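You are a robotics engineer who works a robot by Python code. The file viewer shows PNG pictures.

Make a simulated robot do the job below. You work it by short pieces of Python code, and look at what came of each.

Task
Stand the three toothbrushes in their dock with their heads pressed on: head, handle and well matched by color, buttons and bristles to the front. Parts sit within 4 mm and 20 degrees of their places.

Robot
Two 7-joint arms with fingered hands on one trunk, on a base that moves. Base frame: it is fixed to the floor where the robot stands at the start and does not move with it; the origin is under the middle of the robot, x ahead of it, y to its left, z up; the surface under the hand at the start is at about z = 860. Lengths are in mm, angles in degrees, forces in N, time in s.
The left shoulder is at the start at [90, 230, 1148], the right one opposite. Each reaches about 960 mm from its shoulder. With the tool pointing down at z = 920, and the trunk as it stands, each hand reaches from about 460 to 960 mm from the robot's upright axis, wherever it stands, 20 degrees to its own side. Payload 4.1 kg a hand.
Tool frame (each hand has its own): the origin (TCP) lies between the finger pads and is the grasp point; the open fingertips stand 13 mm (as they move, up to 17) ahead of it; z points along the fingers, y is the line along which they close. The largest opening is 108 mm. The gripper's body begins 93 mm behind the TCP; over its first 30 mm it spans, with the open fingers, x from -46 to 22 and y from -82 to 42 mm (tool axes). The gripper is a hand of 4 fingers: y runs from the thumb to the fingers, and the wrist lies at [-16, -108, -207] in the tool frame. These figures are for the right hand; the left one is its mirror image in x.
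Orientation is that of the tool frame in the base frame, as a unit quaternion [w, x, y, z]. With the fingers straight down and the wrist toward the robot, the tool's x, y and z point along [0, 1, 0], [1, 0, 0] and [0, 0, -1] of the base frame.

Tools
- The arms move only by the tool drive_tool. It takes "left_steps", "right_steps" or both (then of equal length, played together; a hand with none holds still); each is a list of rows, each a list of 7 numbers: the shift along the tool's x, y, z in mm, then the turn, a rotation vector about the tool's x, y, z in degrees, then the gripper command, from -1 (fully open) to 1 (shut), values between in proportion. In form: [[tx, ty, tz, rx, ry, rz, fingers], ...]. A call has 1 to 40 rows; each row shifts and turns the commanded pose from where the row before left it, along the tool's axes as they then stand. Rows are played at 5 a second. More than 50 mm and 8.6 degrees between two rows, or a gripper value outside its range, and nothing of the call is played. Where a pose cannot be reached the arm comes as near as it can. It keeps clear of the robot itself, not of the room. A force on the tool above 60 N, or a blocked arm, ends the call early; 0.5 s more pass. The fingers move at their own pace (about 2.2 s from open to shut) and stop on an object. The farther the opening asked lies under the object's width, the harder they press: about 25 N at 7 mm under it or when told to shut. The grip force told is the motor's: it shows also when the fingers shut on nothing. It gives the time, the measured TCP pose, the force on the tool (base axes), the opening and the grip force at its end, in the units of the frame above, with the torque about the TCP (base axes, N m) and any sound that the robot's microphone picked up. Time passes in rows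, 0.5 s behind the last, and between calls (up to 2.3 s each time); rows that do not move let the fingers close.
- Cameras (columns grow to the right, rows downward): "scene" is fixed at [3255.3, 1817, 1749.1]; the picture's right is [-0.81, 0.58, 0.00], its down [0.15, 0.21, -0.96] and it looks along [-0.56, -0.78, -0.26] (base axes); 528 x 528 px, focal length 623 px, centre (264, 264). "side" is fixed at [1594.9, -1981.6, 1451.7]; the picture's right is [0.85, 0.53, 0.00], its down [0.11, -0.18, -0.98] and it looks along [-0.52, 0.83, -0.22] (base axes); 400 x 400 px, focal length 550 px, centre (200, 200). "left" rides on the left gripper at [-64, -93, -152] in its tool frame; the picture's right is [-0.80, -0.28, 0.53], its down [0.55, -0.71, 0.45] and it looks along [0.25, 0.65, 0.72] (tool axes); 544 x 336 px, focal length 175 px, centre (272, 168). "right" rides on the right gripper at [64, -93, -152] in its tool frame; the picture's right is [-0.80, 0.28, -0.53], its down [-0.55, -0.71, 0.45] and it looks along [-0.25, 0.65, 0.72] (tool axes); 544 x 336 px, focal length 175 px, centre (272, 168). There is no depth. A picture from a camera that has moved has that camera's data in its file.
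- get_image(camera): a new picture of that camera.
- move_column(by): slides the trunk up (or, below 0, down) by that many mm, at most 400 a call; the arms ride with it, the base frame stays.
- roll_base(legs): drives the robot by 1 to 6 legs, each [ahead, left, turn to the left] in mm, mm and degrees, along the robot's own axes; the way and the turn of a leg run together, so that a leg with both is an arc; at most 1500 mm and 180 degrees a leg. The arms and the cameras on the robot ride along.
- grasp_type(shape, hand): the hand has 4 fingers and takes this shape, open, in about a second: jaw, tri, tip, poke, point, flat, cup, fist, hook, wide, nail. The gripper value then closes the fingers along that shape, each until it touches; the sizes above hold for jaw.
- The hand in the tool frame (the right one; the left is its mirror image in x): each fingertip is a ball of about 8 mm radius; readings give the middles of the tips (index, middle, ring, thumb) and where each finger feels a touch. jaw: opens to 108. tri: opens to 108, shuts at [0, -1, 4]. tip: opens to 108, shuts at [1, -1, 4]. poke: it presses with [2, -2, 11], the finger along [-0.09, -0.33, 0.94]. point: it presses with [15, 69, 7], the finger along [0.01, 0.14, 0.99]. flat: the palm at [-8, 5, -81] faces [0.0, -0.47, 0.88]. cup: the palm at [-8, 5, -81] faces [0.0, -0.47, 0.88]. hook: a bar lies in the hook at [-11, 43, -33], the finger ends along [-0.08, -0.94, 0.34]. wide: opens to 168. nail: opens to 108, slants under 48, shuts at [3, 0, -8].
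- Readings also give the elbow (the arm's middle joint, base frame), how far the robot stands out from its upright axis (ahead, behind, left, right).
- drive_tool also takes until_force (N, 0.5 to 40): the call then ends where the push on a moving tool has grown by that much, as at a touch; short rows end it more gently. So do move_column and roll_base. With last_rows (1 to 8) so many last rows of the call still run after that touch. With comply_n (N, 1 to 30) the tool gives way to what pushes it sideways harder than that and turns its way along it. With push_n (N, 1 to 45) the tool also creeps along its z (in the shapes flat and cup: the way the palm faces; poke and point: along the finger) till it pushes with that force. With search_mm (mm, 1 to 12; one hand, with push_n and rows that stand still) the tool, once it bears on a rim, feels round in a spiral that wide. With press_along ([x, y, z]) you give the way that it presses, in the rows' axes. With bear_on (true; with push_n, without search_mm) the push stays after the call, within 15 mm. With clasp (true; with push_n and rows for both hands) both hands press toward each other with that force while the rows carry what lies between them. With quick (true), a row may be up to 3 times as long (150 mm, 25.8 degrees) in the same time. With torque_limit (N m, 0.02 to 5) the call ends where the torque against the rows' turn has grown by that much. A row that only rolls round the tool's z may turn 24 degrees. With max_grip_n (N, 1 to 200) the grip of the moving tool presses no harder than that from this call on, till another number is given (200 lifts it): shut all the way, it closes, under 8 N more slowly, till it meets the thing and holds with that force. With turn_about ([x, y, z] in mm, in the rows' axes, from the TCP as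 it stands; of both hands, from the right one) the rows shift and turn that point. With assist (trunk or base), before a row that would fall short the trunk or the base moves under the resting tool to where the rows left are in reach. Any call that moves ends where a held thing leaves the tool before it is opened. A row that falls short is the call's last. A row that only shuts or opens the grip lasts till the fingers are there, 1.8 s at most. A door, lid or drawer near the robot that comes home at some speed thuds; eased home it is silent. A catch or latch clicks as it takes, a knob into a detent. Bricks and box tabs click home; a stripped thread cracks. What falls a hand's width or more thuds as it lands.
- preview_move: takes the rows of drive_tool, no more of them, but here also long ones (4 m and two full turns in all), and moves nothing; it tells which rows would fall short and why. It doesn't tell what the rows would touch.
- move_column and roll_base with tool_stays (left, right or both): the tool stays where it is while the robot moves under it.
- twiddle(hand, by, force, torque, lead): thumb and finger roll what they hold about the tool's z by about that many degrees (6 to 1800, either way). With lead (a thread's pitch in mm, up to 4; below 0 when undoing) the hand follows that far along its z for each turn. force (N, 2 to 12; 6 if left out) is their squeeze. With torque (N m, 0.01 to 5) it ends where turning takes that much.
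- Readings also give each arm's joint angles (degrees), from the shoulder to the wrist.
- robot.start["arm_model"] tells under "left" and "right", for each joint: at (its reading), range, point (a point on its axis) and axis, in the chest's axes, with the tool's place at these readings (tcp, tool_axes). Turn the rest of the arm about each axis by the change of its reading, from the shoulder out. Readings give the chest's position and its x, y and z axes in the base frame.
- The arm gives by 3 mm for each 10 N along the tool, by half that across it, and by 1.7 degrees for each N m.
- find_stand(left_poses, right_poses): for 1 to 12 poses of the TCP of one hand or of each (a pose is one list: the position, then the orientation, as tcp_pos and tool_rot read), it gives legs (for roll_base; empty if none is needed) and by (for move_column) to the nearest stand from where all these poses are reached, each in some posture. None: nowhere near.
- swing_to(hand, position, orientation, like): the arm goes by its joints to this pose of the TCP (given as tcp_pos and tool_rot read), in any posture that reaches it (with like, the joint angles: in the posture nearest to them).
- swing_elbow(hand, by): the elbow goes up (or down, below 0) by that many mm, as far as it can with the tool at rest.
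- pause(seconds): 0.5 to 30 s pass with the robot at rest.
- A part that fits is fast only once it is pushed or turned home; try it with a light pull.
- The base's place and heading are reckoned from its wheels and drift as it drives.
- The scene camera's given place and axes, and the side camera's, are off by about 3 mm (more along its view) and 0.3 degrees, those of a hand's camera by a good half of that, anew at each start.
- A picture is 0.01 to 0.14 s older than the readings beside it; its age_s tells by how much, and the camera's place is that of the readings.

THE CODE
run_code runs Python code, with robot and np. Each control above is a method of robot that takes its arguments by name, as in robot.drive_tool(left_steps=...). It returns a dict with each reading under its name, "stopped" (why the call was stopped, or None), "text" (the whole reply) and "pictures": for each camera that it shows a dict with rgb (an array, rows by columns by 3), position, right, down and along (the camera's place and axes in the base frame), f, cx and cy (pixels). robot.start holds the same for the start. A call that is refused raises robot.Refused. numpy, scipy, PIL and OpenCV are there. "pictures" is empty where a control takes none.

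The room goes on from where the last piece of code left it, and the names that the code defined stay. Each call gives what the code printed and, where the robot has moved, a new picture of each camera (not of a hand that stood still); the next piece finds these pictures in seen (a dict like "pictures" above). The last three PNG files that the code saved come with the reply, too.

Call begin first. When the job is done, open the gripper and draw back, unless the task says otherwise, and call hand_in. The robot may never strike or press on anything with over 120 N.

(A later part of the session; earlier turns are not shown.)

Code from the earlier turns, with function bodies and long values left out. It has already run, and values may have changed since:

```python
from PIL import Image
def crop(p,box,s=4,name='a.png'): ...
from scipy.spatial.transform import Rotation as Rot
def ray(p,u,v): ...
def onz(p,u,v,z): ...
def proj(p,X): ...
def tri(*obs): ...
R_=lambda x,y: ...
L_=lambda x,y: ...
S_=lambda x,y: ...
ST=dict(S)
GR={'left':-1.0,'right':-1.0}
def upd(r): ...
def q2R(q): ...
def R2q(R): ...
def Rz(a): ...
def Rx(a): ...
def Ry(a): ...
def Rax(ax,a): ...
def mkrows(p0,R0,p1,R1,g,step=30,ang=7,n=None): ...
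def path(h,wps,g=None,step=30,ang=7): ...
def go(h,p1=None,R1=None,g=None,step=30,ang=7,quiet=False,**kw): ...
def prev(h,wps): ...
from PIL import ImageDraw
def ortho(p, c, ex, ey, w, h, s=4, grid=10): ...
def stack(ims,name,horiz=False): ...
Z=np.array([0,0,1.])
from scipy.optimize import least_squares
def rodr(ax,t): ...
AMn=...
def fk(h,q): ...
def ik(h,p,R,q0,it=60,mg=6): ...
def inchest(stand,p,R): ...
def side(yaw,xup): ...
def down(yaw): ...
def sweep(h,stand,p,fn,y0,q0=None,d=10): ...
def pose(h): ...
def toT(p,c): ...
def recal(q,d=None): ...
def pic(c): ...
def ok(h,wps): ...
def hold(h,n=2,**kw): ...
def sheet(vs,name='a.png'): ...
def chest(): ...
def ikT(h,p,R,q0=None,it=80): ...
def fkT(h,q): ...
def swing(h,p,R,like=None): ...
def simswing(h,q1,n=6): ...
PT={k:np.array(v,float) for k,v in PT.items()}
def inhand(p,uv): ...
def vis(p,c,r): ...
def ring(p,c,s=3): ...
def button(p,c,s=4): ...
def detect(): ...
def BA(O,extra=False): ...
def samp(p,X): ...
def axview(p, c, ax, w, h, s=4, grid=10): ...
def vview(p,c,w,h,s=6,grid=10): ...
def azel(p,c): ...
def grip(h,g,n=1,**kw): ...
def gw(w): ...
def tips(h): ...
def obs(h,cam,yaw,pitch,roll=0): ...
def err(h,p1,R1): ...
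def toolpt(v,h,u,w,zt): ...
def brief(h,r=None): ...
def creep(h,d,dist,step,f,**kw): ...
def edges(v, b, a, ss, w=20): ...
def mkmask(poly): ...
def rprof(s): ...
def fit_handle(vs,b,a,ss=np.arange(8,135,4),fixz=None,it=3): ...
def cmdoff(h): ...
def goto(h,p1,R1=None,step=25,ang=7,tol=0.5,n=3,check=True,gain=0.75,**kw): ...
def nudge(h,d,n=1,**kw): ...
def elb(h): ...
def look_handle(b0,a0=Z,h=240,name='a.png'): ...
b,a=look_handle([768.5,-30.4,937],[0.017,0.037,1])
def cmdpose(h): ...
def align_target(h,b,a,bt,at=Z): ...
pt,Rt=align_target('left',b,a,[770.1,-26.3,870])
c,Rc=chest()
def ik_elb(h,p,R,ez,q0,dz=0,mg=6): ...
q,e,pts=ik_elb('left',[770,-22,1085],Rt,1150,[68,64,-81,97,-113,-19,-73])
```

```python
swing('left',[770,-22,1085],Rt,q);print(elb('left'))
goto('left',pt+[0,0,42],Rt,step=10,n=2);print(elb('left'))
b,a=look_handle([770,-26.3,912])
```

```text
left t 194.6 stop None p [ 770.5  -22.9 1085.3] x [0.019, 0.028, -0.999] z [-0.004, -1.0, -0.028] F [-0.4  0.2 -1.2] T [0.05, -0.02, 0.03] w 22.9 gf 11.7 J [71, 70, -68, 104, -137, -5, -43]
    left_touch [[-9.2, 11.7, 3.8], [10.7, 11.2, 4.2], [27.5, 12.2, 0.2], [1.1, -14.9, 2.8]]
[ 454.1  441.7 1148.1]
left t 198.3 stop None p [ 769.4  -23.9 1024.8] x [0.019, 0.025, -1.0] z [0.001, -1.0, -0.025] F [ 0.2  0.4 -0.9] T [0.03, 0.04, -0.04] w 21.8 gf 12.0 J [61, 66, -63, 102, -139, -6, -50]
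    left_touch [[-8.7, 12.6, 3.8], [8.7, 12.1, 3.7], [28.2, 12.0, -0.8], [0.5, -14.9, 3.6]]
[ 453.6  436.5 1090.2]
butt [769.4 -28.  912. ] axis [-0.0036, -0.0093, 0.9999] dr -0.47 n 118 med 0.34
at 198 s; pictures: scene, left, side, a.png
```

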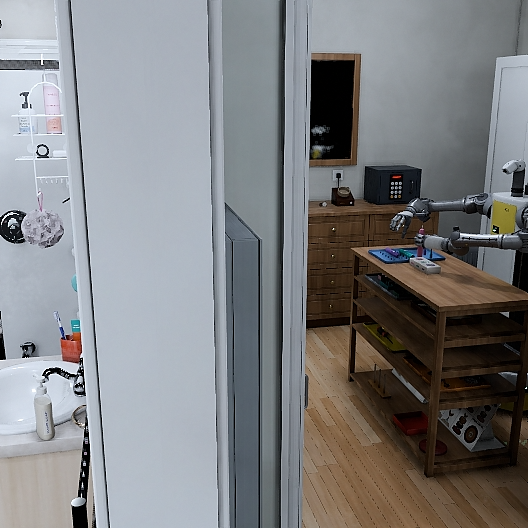

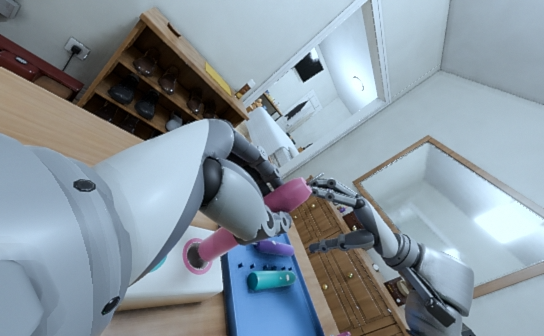

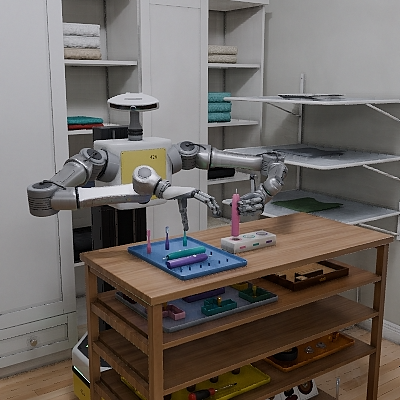

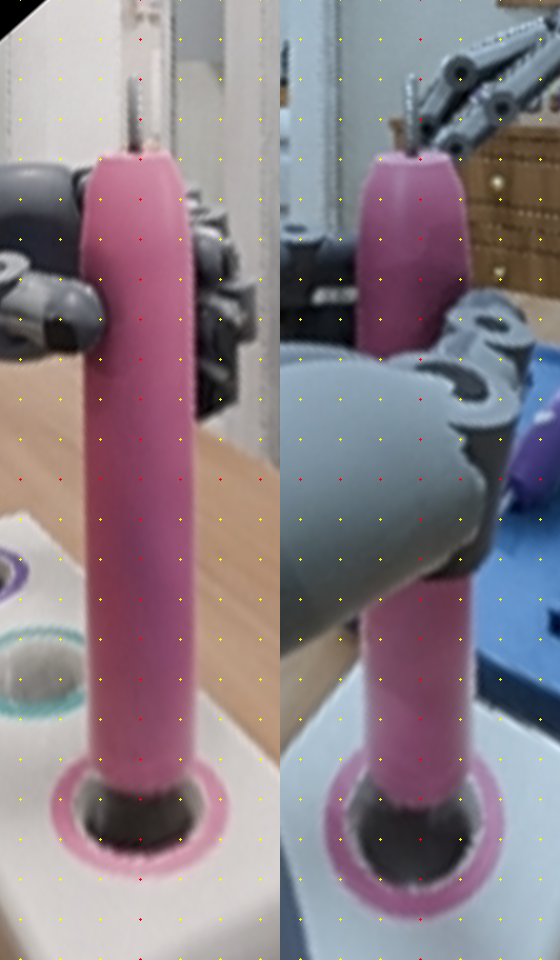

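```python
nudge('left',[0.6,1.4,0])
r=creep('left',-Z,24,1.5,5);print(elb('left'))
v=pic('right');vl=pic('left')
stack([vview(x,[770.1,-26.3,960],90,240,4) for x in(v,vl)],'a.png',True)
```

```text
left t 199.2 stop None p [ 769.8  -22.7 1025. ] x [0.019, 0.025, -1.0] z [0.001, -1.0, -0.025] F [ 0.   0.  -0.6] T [0.01, -0.02, 0.02] w 22.6 gf 11.5 J [61, 66, -64, 102, -139, -7, -49]
    left_touch [[-8.5, 12.4, 4.3], [9.3, 12.2, 5.0], [27.1, 11.7, -0.2], [1.3, -15.3, 3.2]]
left t 202.9 stop None p [ 771.1  -22.3 1000.5] x [0.017, 0.023, -1.0] z [0.001, -1.0, -0.023] F [ 0.7 -0.3 -1.1] T [0.02, 0.05, -0.03] w 22.2 gf 11.8 J [59, 64, -63, 100, -140, -8, -51]
    left_touch [[-8.1, 11.5, 4.3], [9.7, 12.4, 4.1], [27.4, 11.7, 0.4], [1.2, -14.9, 3.5]]
[ 454.5  432.4 1077.5]
at 203 s; pictures: scene, left, side, a.png
```

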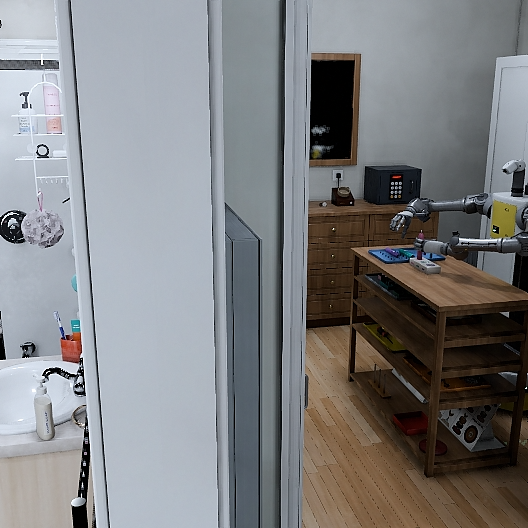

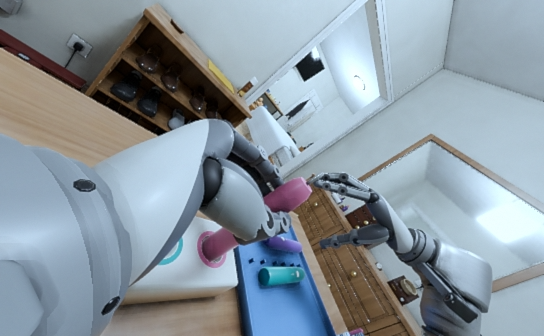

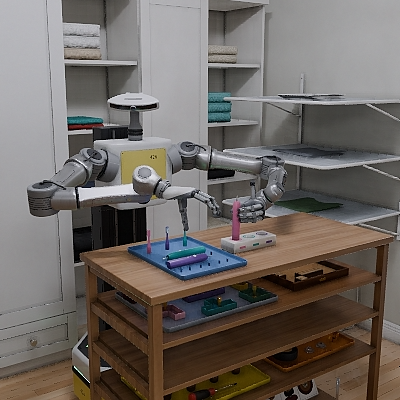

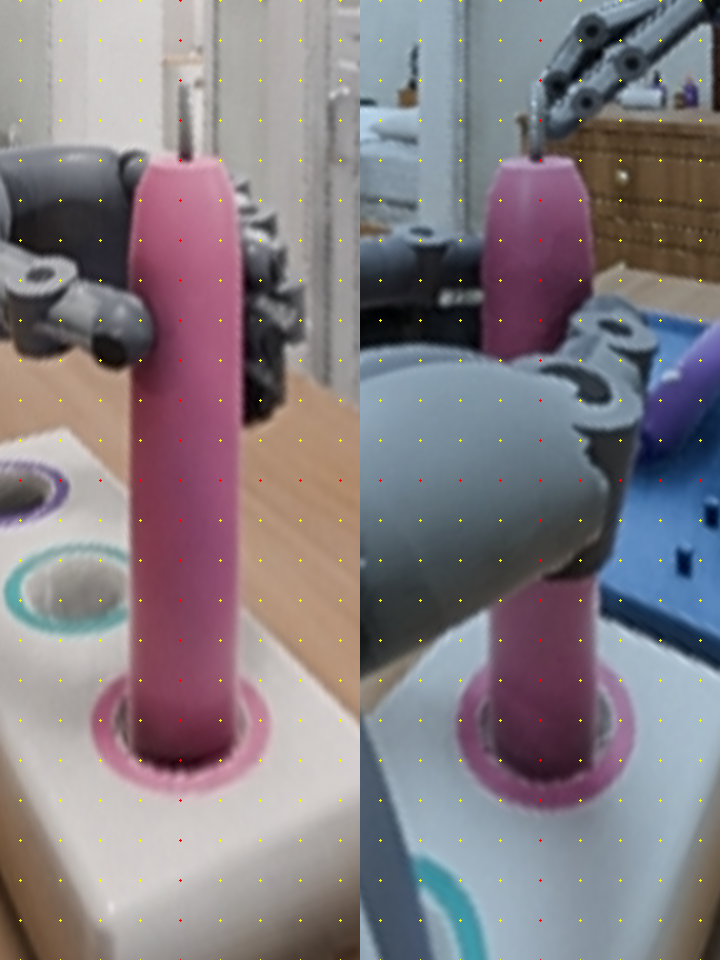

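```python
r=creep('left',-Z,28,1.2,4);print(elb('left'))
r=hold('left',3);brief('left',r)
v=pic('right');vl=pic('left')
stack([vview(x,[770.1,-26.3,960],90,240,4) for x in(v,vl)],'a.png',True)
```

```text
left t 206.6 stop stopped in row 16 (left hand): the force on the tool changed by as much as was asked; the commanded pose now lies on the row's line, as far along as the tool got p [771.  -23.1 985.7] x [0.017, 0.023, -1.0] z [0.001, -1.0, -0.023] F [-0.3 -0.7  0.7] T [0.02, 0.05, 0.0] w 22.7 gf 12.2 J [57, 63, -63, 100, -140, -9, -52]
    left_touch [[-8.6, 12.1, 3.3], [9.5, 11.6, 4.2], [27.8, 12.3, 0.2], [0.9, -15.1, 2.9]]
    stopped in row 16 (left hand) the force on the tool changed by as much as was asked; the commanded pose now lies on the row's line, as far along as the tool got
[ 456.4  429.4 1064.5]
left t 207.7 stop None p [770.9 -23.  985.7] x [0.017, 0.023, -1.0] z [0.001, -1.0, -0.023] F [-0.7  0.2  1.3] T [-0.04, 0.05, 0.02] w 22.7 gf 12.0 J [57, 63, -63, 100, -140, -9, -52]
    left_touch [[-9.5, 13.1, 3.8], [8.8, 12.0, 3.9], [27.2, 12.0, 0.2], [0.9, -15.7, 2.8]]
at 208 s; pictures: scene, left, side, a.png
```

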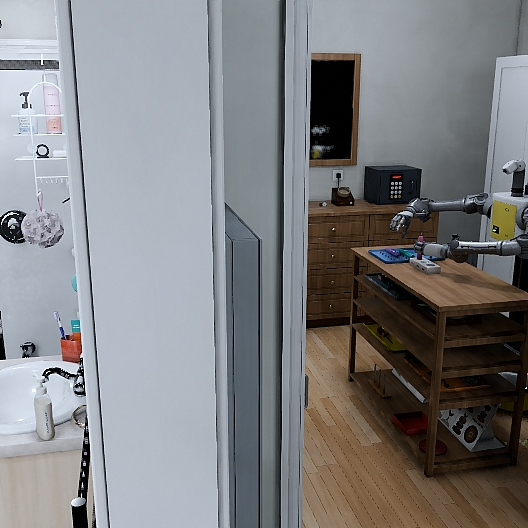

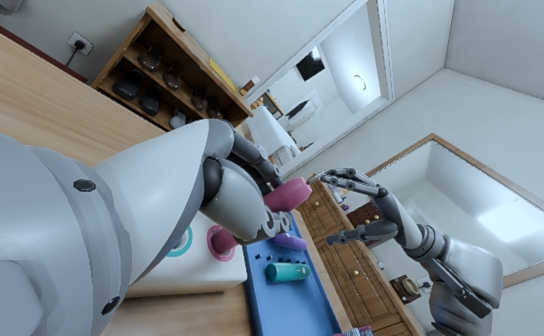

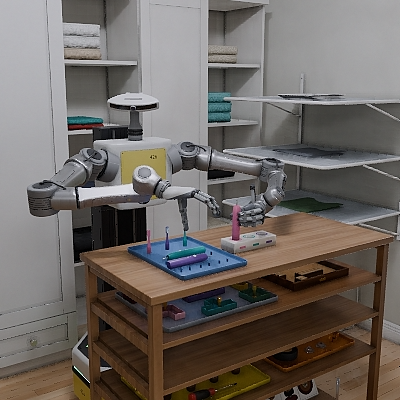

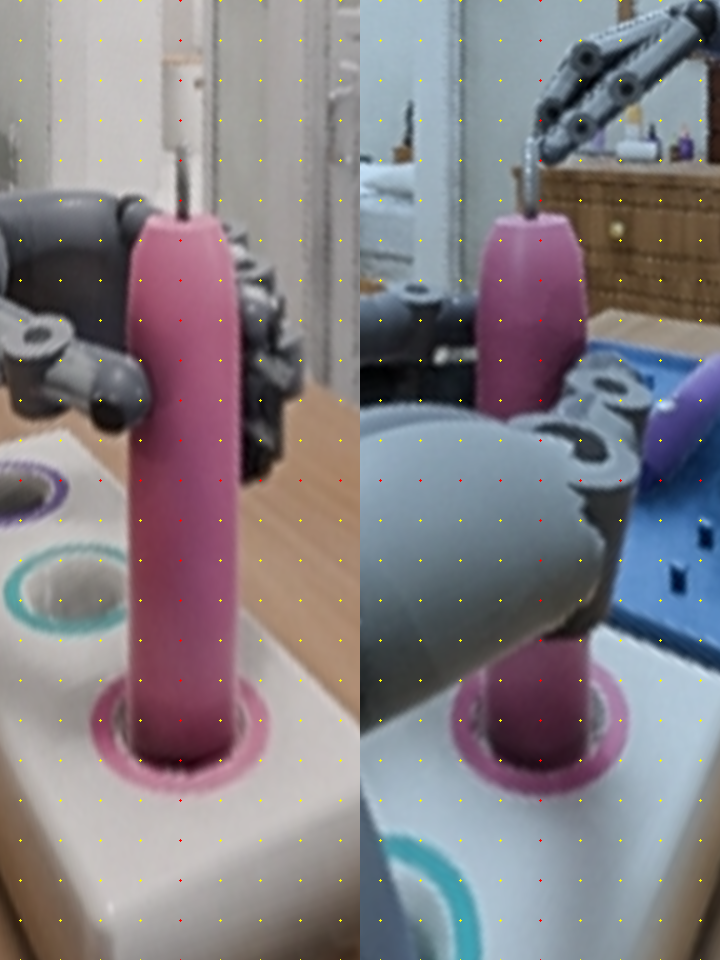

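```python
r=grip('left',gw(50),3);brief('left',r)
goto('left',[771,40,995],step=10,n=0);print(elb('left'))
v=pic('right');vl=pic('left')
stack([vview(x,[770.1,-26.3,960],90,240,4) for x in(v,vl)],'a.png',True);print(azel(v,PT['wpink']),azel(vl,PT['wpink']))
```

```text
left t 209.7 stop None p [771.1 -22.9 985.5] x [0.02, 0.024, -1.0] z [-0.0, -1.0, -0.024] F [-0.1 -0.   0.3] T [-0.01, -0.01, -0.01] w 48.7 gf 0.0 J [57, 63, -63, 100, -140, -9, -52]
left t 211.6 stop None p [770.3  40.8 995.3] x [0.02, 0.024, -1.0] z [-0.0, -1.0, -0.024] F [-0.3 -0.9 -0.5] T [0.02, -0.0, 0.02] w 48.7 gf 0.1 J [60, 71, -69, 99, -142, -18, -46]
[ 428.6  461.3 1104.9]
(59, 37, 316) (-67, 34, 287)
at 212 s; pictures: scene, left, side, a.png
```

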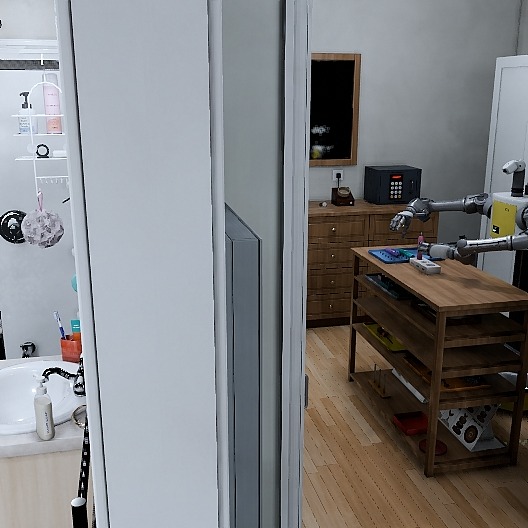

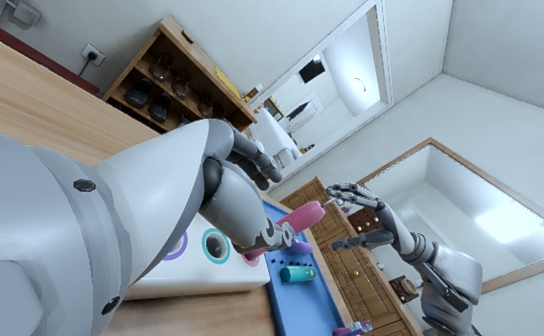

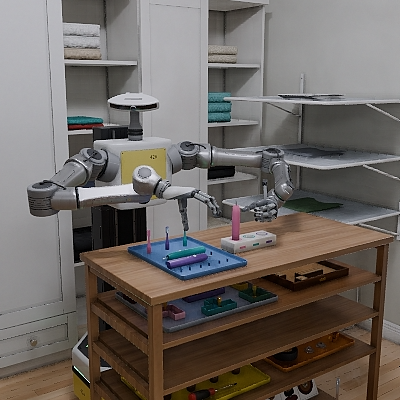

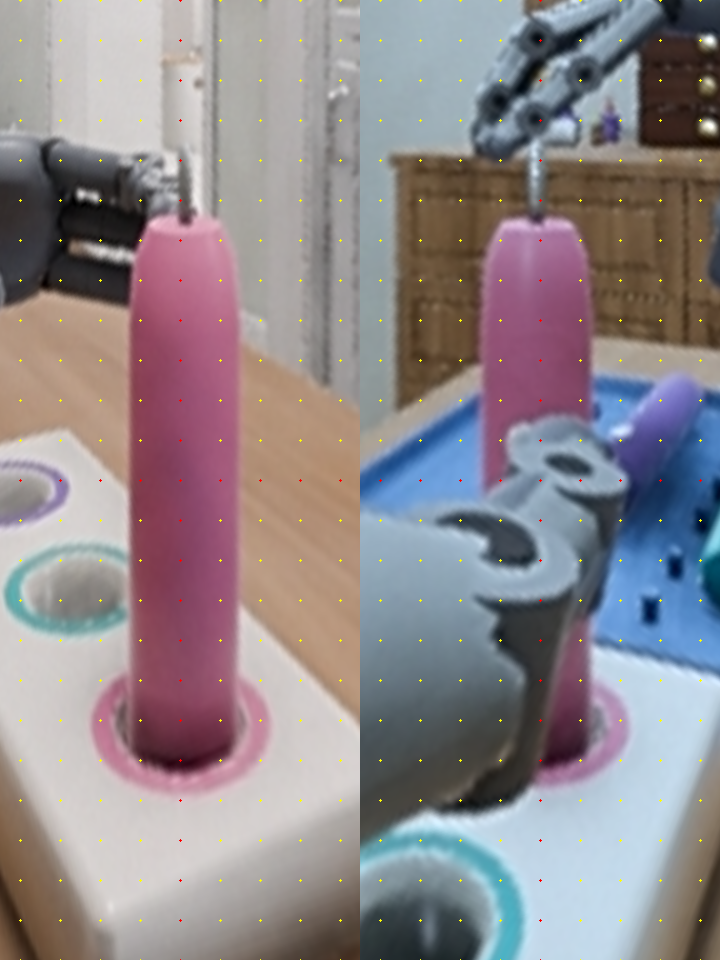

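```python
goto('left',[770,90,1090],step=15,n=0)
vl=pic('left')
def btn_dir(v,c,zb=974):
    # unwrap the handle's surface at the button's height
    az=np.arange(-180,180,1.);zz=np.arange(zb+25,zb-40,-.25)
    c=np.array(c,float);X=np.stack([c[0]+14.3*np.cos(np.radians(az))[None,:]+0*zz[:,None],c[1]+14.3*np.sin(np.radians(az))[None,:]+0*zz[:,None],zz[:,None]+0*az[None,:]],-1)
    im=samp(v,X);d=v['position']-c;a0=np.degrees(np.arctan2(d[1],d[0]));m=np.abs((az-a0+180)%360-180)<85;im[:,~m]=0
    I=Image.fromarray(np.clip(im,0,255).astype(np.uint8)).resize((1080,len(zz)*2));dr=ImageDraw.Draw(I)
    for a in range(-180,180,10):
        dr.line([(a+180.5)*3,0,(a+180.5)*3,14 if a%30==0 else 7],fill=(255,255,0))
        if a%30==0:dr.text(((a+180.5)*3+2,14),str(a),fill=(255,255,0))
    return I
stack([btn_dir(vl,PT['wpink']),vview(vl,[770.1,-26.3,990],200,120,4)],'a.png')
q,e=ikT('left',[770,40,1140],down(65),[100,55,-80,94,-105,105,-70]);print(q,e);simswing('left',q)
```

```text
left t 213.5 stop None p [ 769.6   91.  1089. ] x [0.017, 0.026, -1.0] z [0.002, -1.0, -0.026] F [0.8 0.2 0.5] T [0.0, 0.0, -0.02] w 48.7 gf 0.0 J [75, 82, -78, 101, -146, -21, -30]
[ 123.4   42.3 -101.3   72.   -85.5  103.7  -70.9] 0.00014396496513424675
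[ 767.3   93.7 1084.1] z [-0.0, -1.0, -0.02] elbow [ 398.5  478.6 1188. ] wrist [ 659.4  301.  1077.2]
[ 864.1   76.7 1086.5] z [0.3, -0.94, -0.17] elbow [ 447.4  441.5 1207.1] wrist [ 697.   238.7 1118.5]
[ 914.3   65.7 1078. ] z [0.47, -0.78, -0.42] elbow [ 486.6  394.6 1238.6] wrist [ 723.   170.7 1169.9]
[ 911.9   58.  1074. ] z [0.46, -0.55, -0.7] elbow [ 512.   339.7 1279.5] wrist [ 734.7   98.5 1228.5]
[ 860.4   51.4 1091.1] z [0.29, -0.27, -0.92] elbow [ 520.8  278.9 1325.5] wrist [ 730.6   24.  1291. ]
[ 770.    40.  1139.9] z [0.0, -0.0, -1.0] elbow [ 511.8  214.6 1371.9] wrist [ 709.6  -51.3 1353.9]
at 214 s; pictures: scene, left, side, a.png
```

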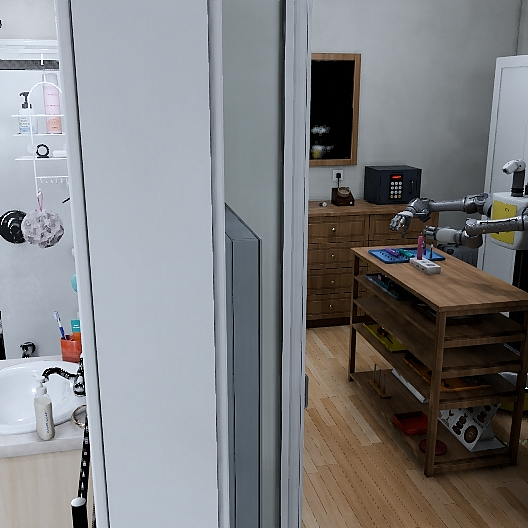

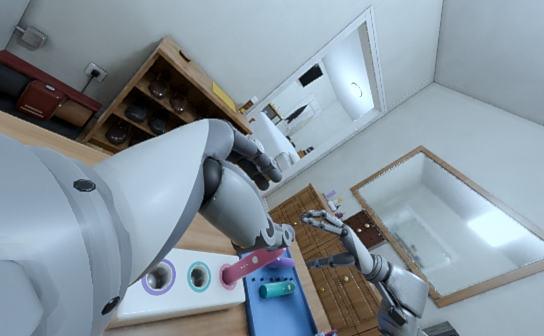

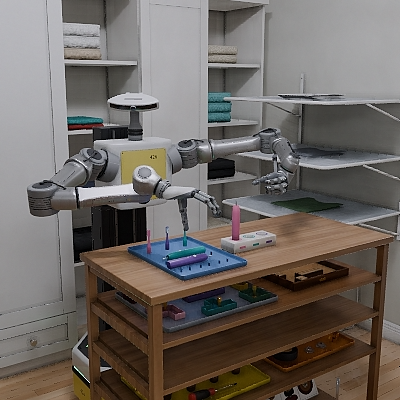

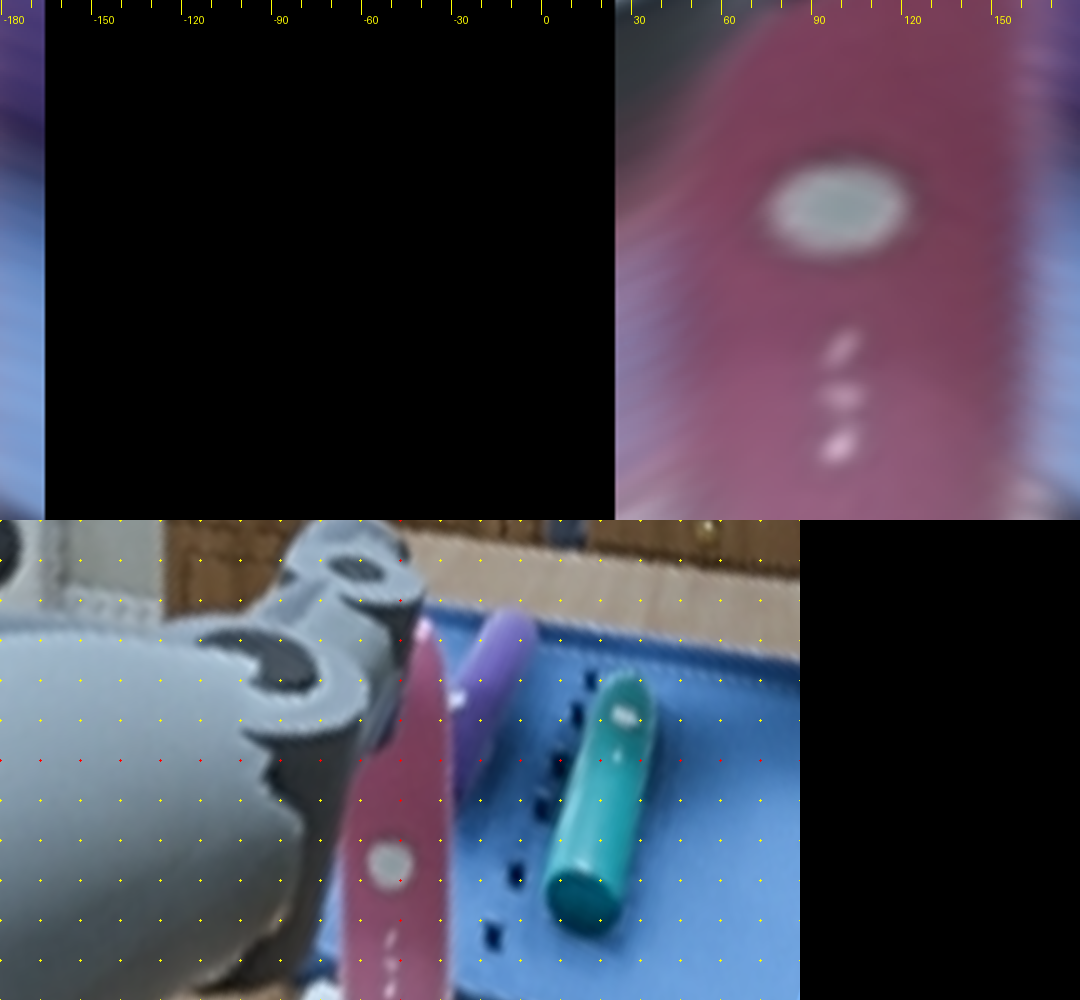

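```python
goto('left',[850,150,1090],side(-105,-1),step=15,n=0);print(elb('left'))
goto('right',[800,-180,1110],down(50),n=0)
upd(robot.grasp_type(shape='tri',hand='right'));GR['right']=-1
grip('right',gw(48),3);tips('right')
print(ok('right',[([770.5,-26,1100],down(50)),([770.5,-26,1002],down(50)),([770.5,-26,1002],down(-55))]))
goto('right',[770.5,-26,1075],down(50),n=2);print(elb('right'))
v=pic('right');vl=pic('left')
stack([vview(x,[770.1,-26.3,1010],140,260,4) for x in(v,vl)],'a.png',True);print(azel(v,PT['wpink']),azel(vl,PT['wpink']))
btn_dir(vl,PT['wpink']).save('b.png')
```

```text
left t 215.5 stop None p [ 851.8  152.2 1090.7] x [0.005, 0.001, -1.0] z [-0.263, -0.965, -0.003] F [0.2 0.7 0.6] T [0.02, 0.04, -0.01] w 48.8 gf 0.1 J [90, 65, -103, 60, -148, -62, -16]
[ 490.  400. 1206.]
right t 217.2 stop None p [ 800.6 -181.6 1111.2] x [-0.769, 0.639, 0.003] z [-0.004, 0.001, -1.0] F [-0.1  0.1  0. ] T [0.01, 0.01, -0.03] w 107.9 gf 0.0 J [94, 57, -65, 100, 96, -65, 16]
tri g 0.11 w 48.9 gf 0.1 [[9.0, 31.5, 3.9], [-9.7, 31.8, 3.9], [-26.9, -7.0, -59.6], [-3.1, -31.4, 3.6]]
True
right t 223.4 stop None p [ 770.4  -24.9 1076.4] x [-0.768, 0.641, -0.007] z [0.005, -0.005, -1.0] F [-0.4  0.2  0.3] T [-0.01, -0.0, 0.03] w 48.9 gf 0.0 J [97, 41, -70, 102, 83, -63, 35]
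[ 565.9 -428.7 1235. ]
(16, 71, 347) (-95, 36, 434)
at 223 s; pictures: scene, right, left, side, a.png, b.png
```

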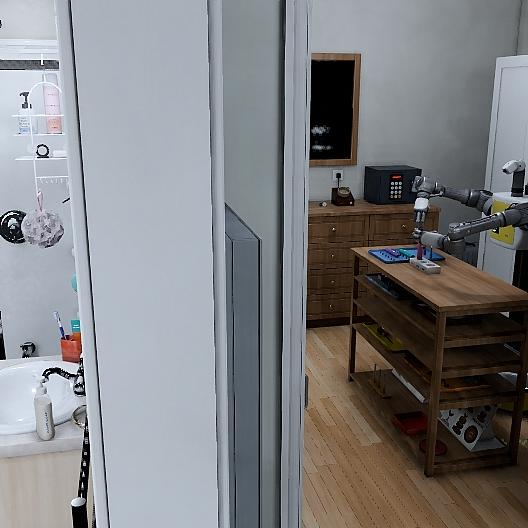

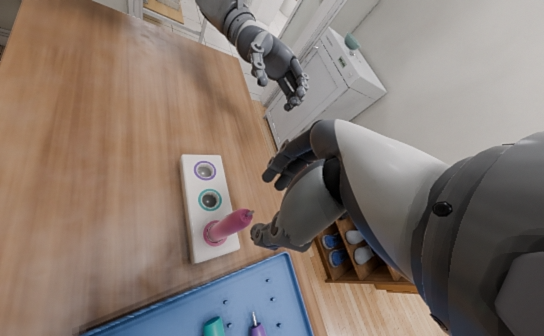

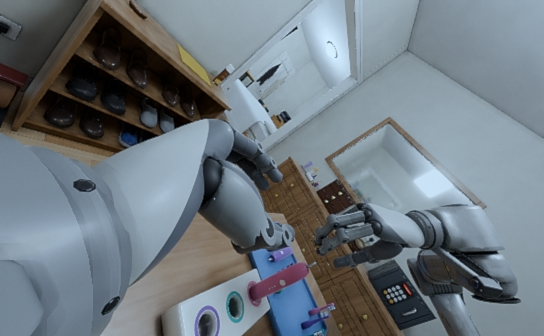

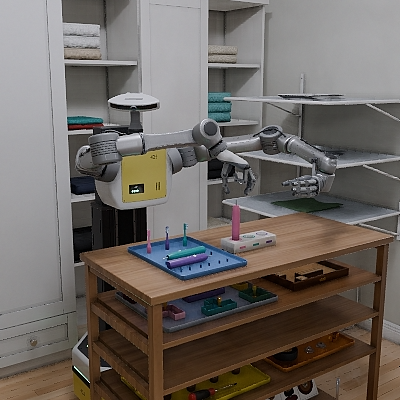

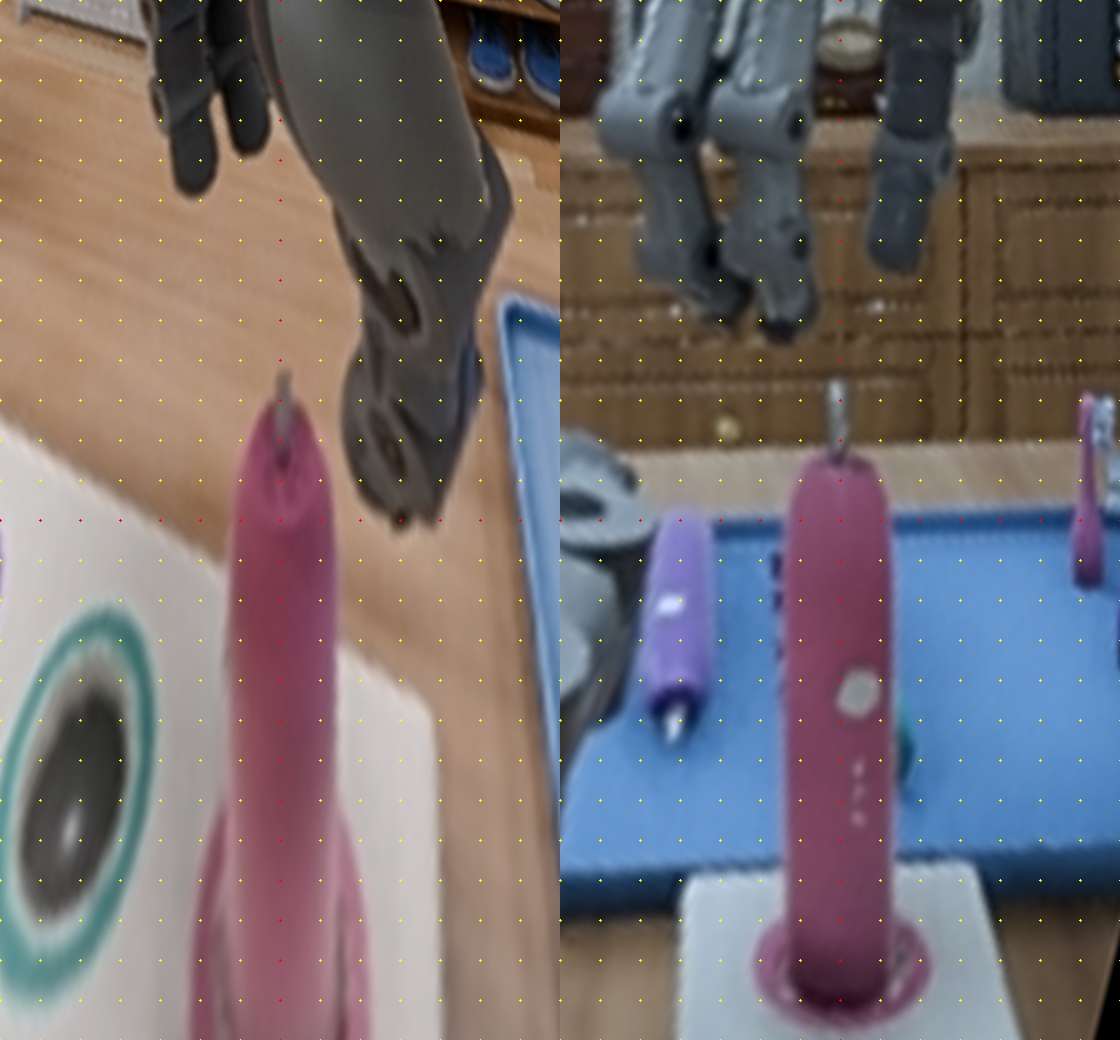

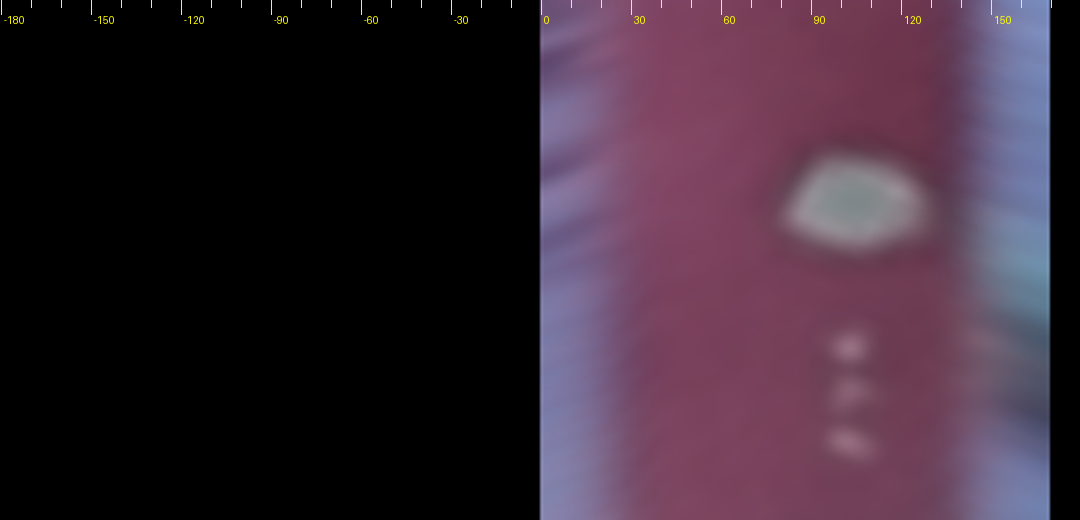

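```python
def twist(h,c,deg,stepdeg=5,**kw):
    p,R=cmdpose(h);c=np.array([c[0],c[1],p[2]]);n=int(np.ceil(abs(deg)/stepdeg));rows=[]
    for i in range(n):
        Q=Rz(deg/n);p1=c+Q@(p-c);R1=Q@R;rows+=mkrows(p,R,p1,R1,GR[h],n=1);p,R=p1,R1
    pv=robot.preview_move(**{h+'_steps':rows})
    if not pv['text'].startswith('every row'): print(pv['text']);raise RuntimeError('reach')
    r=upd(robot.drive_tool(**{h+'_steps':rows},**kw));brief(h,r);return r
def yawof(h): R=pose(h)[1];return np.degrees(np.arctan2(R[1,1],R[0,1]))
cp=np.array([770.6,-26.6,0])
goto('right',cp+[0,0,1003]-down(50)[:,1],down(50),step=8,n=2,until_force=5)
r=grip('right',gw(15),3,max_grip_n=8);brief('right',r);tips('right');y0=yawof('right')
vl0=pic('left')
r=twist('right',cp,-45,torque_limit=0.35);print(yawof('right')-y0)
vl=pic('left')
stack([btn_dir(x,cp) for x in(vl0,vl)],'b.png')
stack([vview(x,[770.1,-26.3,980],140,260,4) for x in(vl0,vl)],'a.png',True)
```

```text
right t 228.6 stop None p [ 770.6  -27.3 1003.4] x [-0.766, 0.643, -0.001] z [0.002, 0.002, -1.0] F [-0.5 -0.2  0.6] T [0.04, -0.01, 0.03] w 48.9 gf 0.0 J [91, 41, -74, 105, 75, -58, 39]
right t 230.5 stop None p [ 770.6  -27.2 1003.6] x [-0.766, 0.643, -0.001] z [0.002, 0.002, -1.0] F [ 0.1 -0.   0.4] T [-0.01, 0.02, -0.02] w 22.3 gf 6.0 J [91, 41, -74, 105, 75, -58, 39]
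    right_touch [[7.6, 12.8, 5.4], [-5.9, 10.4, 4.9], None, [0.0, -12.8, 2.6]]
tri g 0.72 w 22.3 gf 6.0 [[9.6, 18.0, 4.4], [-8.8, 16.5, 3.9], [-26.7, -6.2, -68.4], [-0.7, -20.7, 3.1]]
right t 232.8 stop None p [ 770.6  -27.9 1003.9] x [-0.088, 0.996, 0.001] z [-0.002, 0.001, -1.0] F [ 0.4 -0.3  1.6] T [-0.01, 0.04, 0.02] w 20.0 gf 7.7 J [96, 35, -79, 107, 62, -82, 91]
    right_touch [[7.8, 12.0, 5.4], [-5.9, 11.2, 4.1], None, [0.3, -14.4, 4.0]]
-44.91909118121328
at 233 s; pictures: scene, right, side, b.png, a.png
```

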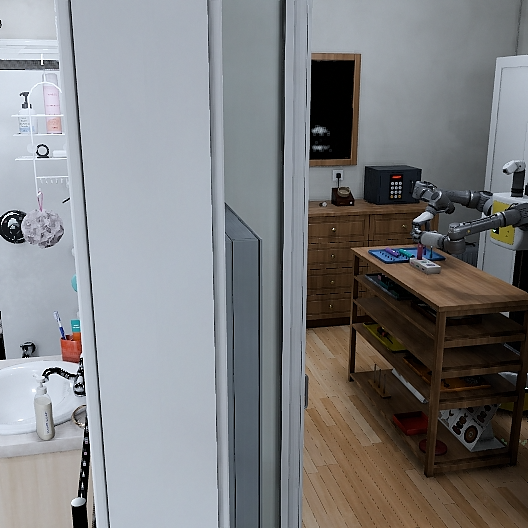

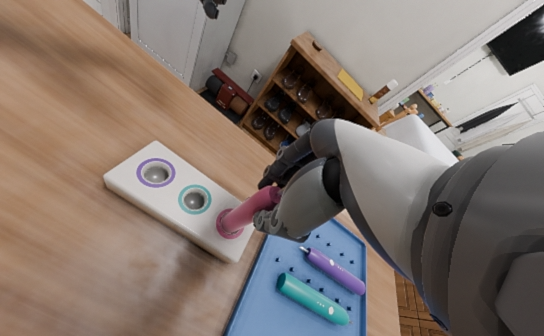

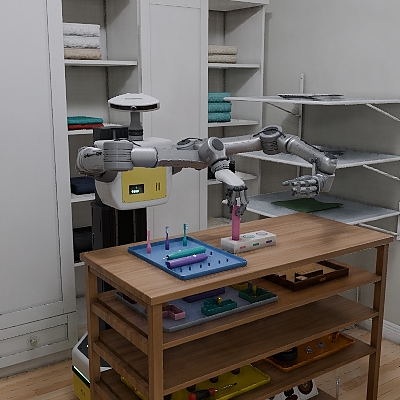

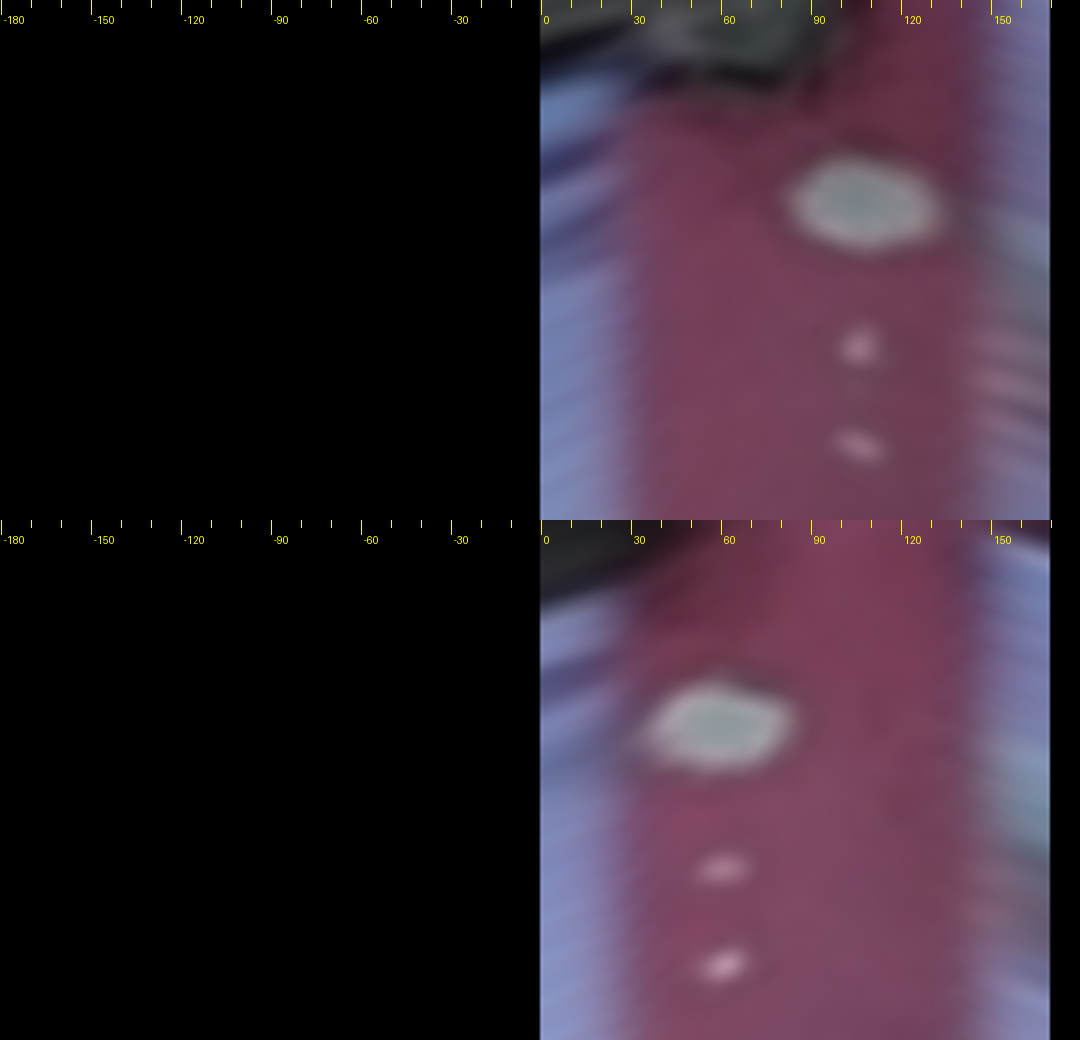

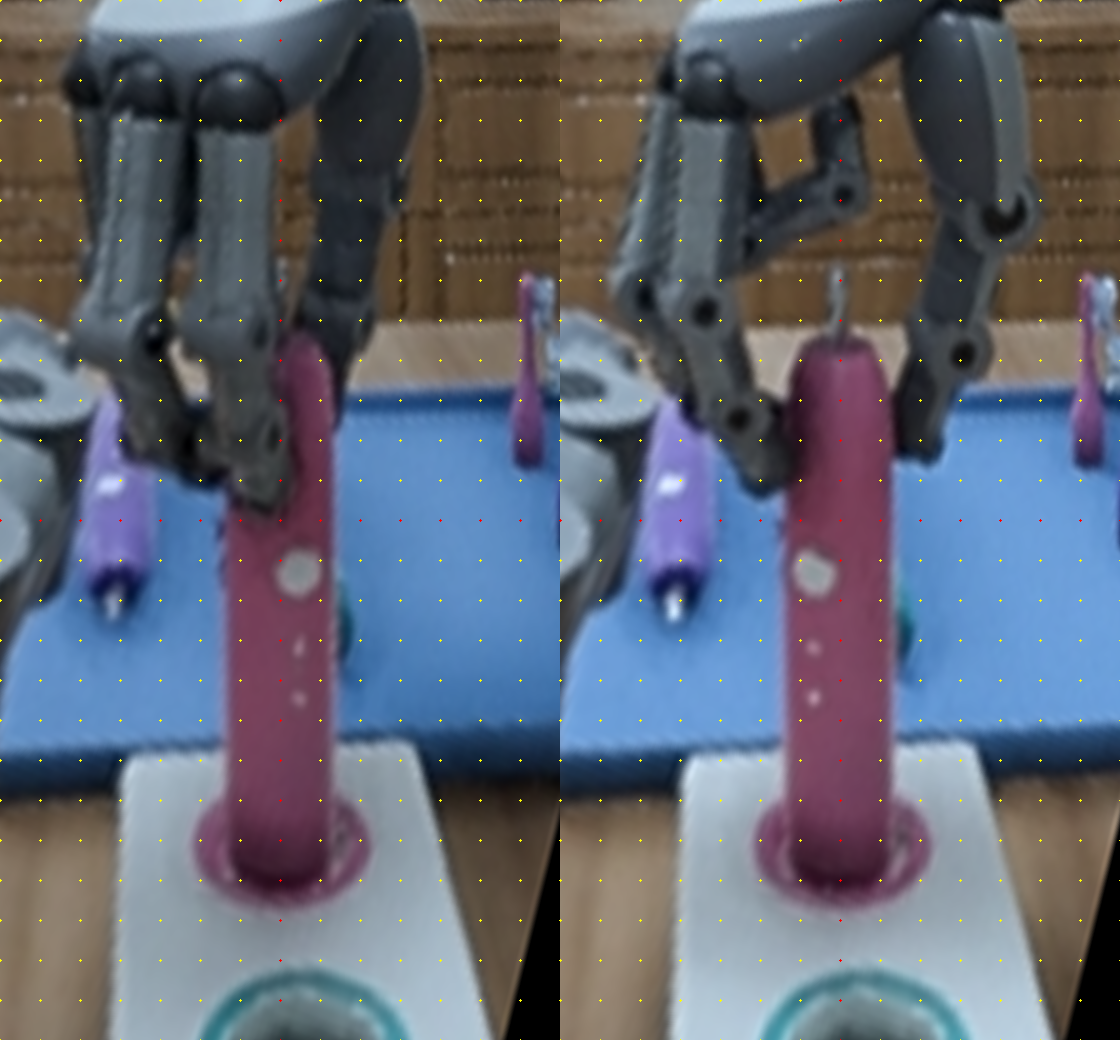

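```python
r=twist('right',cp,-61,torque_limit=0.35);print(yawof('right')-y0)
r=grip('right',gw(46),3);brief('right',r)
p,R=pose('right');goto('right',p+[0,0,80],step=10,n=0)
v=pic('right');vl=pic('left');vs=pic('side');vc=pic('scene')
stack([vview(x,[770.1,-26.3,960],140,260,3) for x in(v,vl,vs,vc)],'a.png',True);print([azel(x,PT['wpink']) for x in(v,vl,vs,vc)])
```

```text
right t 235.9 stop None p [ 768.9  -25.6 1003.7] x [0.826, 0.563, 0.0] z [-0.001, 0.002, -1.0] F [-0.6 -0.  -0.9] T [0.01, 0.0, 0.03] w 22.1 gf 5.7 J [112, 20, -92, 87, 90, -101, 141]
    right_touch [[8.0, 12.4, 4.6], [-5.1, 11.7, 4.3], None, [1.1, -13.0, 3.0]]
-105.7059150279226
right t 237.9 stop None p [ 768.9  -26.3 1004.8] x [0.826, 0.563, 0.0] z [0.0, 0.0, -1.0] F [-0.1 -0.2 -0.1] T [-0.03, -0.02, -0.02] w 45.3 gf 0.0 J [112, 20, -92, 87, 90, -101, 141]
right t 240.3 stop None p [ 768.5  -26.1 1085.9] x [0.826, 0.563, 0.0] z [-0.001, 0.002, -1.0] F [-0.4  0.6 -0.3] T [-0.0, -0.02, -0.01] w 45.3 gf 0.0 J [121, 21, -94, 82, 98, -102, 134]
[(-89, 72, 358), (-95, 36, 434), (140, 16, 1970), (-118, 14, 3430)]
at 240 s; pictures: scene, right, side, a.png
```

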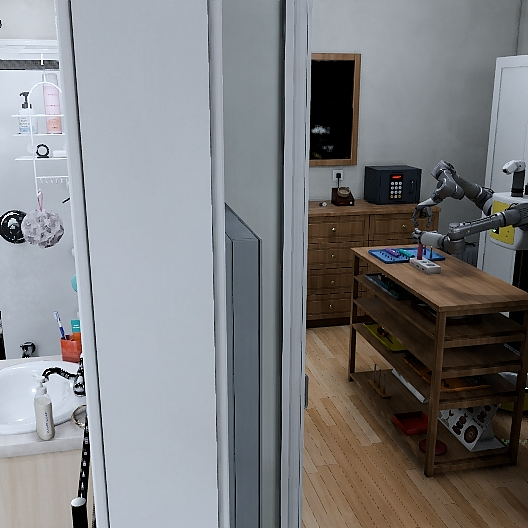

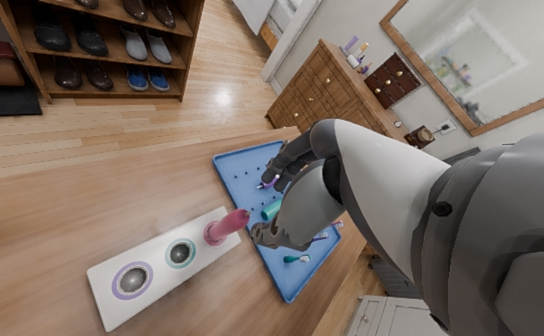

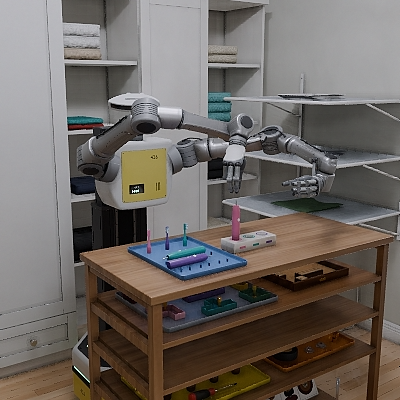

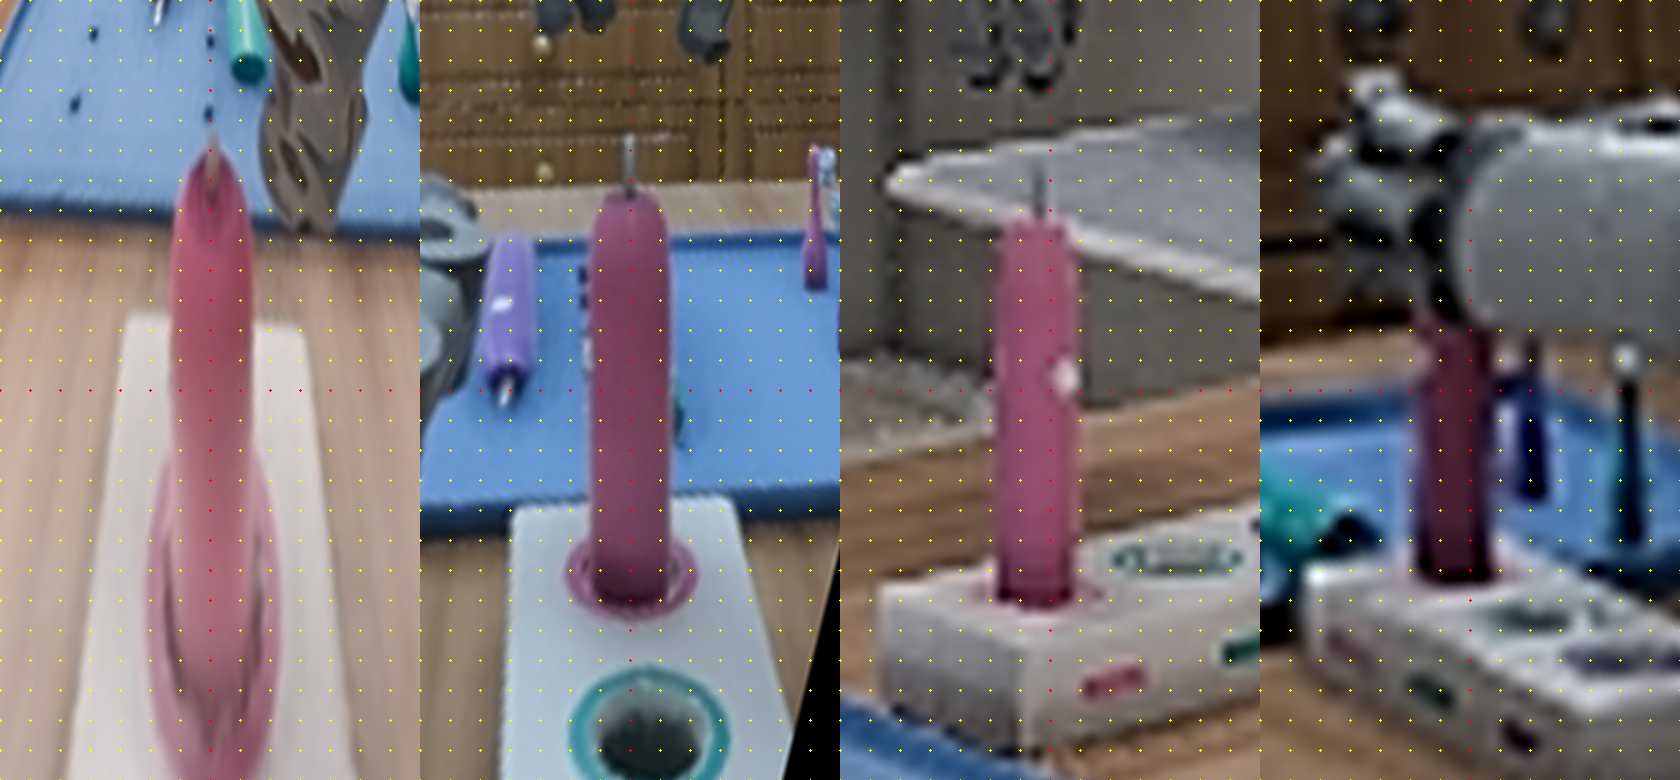

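```python
goto('right',[790,-200,1130],down(0),n=0)
p,R=obs('right',[700,-530,1060],65,35);goto('right',[800,-380,1110],down(40),n=0);goto('right',p,R,n=0);print(elb('right'))
goto('left',[780,150,1150],side(-95,-1),n=0)
q,e=ikT('left',[750,60,1170],down(0),[103,60,-70,95,-100,85,-115]);print(q,e);simswing('left',q)
```

```text
right t 242.7 stop None p [ 788.7 -200.2 1129.4] x [0.006, 1.0, 0.003] z [0.007, 0.003, -1.0] F [ 0.6  0.4 -0.7] T [-0.01, -0.03, 0.01] w 45.3 gf 0.1 J [114, 59, -91, 111, 81, -71, 80]
right t 245.3 stop None p [ 801.9 -380.4 1108. ] x [-0.646, 0.763, 0.002] z [-0.002, 0.0, -1.0] F [ 0.7 -0.2 -0.2] T [0.02, 0.01, -0.01] w 45.3 gf 0.0 J [102, 78, -83, 99, 110, -57, 2]
right t 247.4 stop None p [ 826.  -409.5  989. ] x [-0.903, 0.429, 0.003] z [0.243, 0.517, -0.821] F [ 0.6 -0.4 -0.8] T [0.01, 0.01, -0.01] w 45.7 gf 0.0 J [61, 75, -51, 81, 150, -51, -67]
[ 410.1 -653.1 1124.7]
left t 248.9 stop None p [ 780.7  149.3 1153.4] x [-0.003, -0.001, -1.0] z [-0.087, -0.996, 0.002] F [-0.4 -0.1  0.4] T [0.0, -0.01, 0.01] w 48.8 gf 0.0 J [99, 84, -105, 90, -144, -40, -21]
[ 110.4   63.5  -76.7   90.8  -92.3   81.2 -127.1] 0.00012090617910390765
[ 775.5  152.4 1147.8] z [-0.09, -1.0, 0.01] elbow [ 390.   462.7 1260.8] wrist [ 685.8  367.9 1136.9]
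[ 849.2  122.  1183.7] z [0.23, -0.96, -0.15] elbow [ 411.7  444.8 1271.7] wrist [ 700.7  302.9 1184.5]
[ 890.4  101.9 1198.8] z [0.45, -0.81, -0.37] elbow [ 431.2  425.1 1283.6] wrist [ 702.9  239.2 1234.4]
[ 888.9   84.2 1191.8] z [0.49, -0.59, -0.65] elbow [ 448.3  403.6 1296.2] wrist [ 693.   179.  1285.2]
[ 839.8   67.6 1175.3] z [0.31, -0.32, -0.9] elbow [ 462.8  380.7 1309.4] wrist [ 672.1  124.2 1335.4]
[ 749.9   60.  1170. ] z [0.0, -0.0, -1.0] elbow [ 474.8  356.5 1323. ] wrist [ 641.7   76.1 1383.9]
at 249 s; pictures: scene, right, left, side
```

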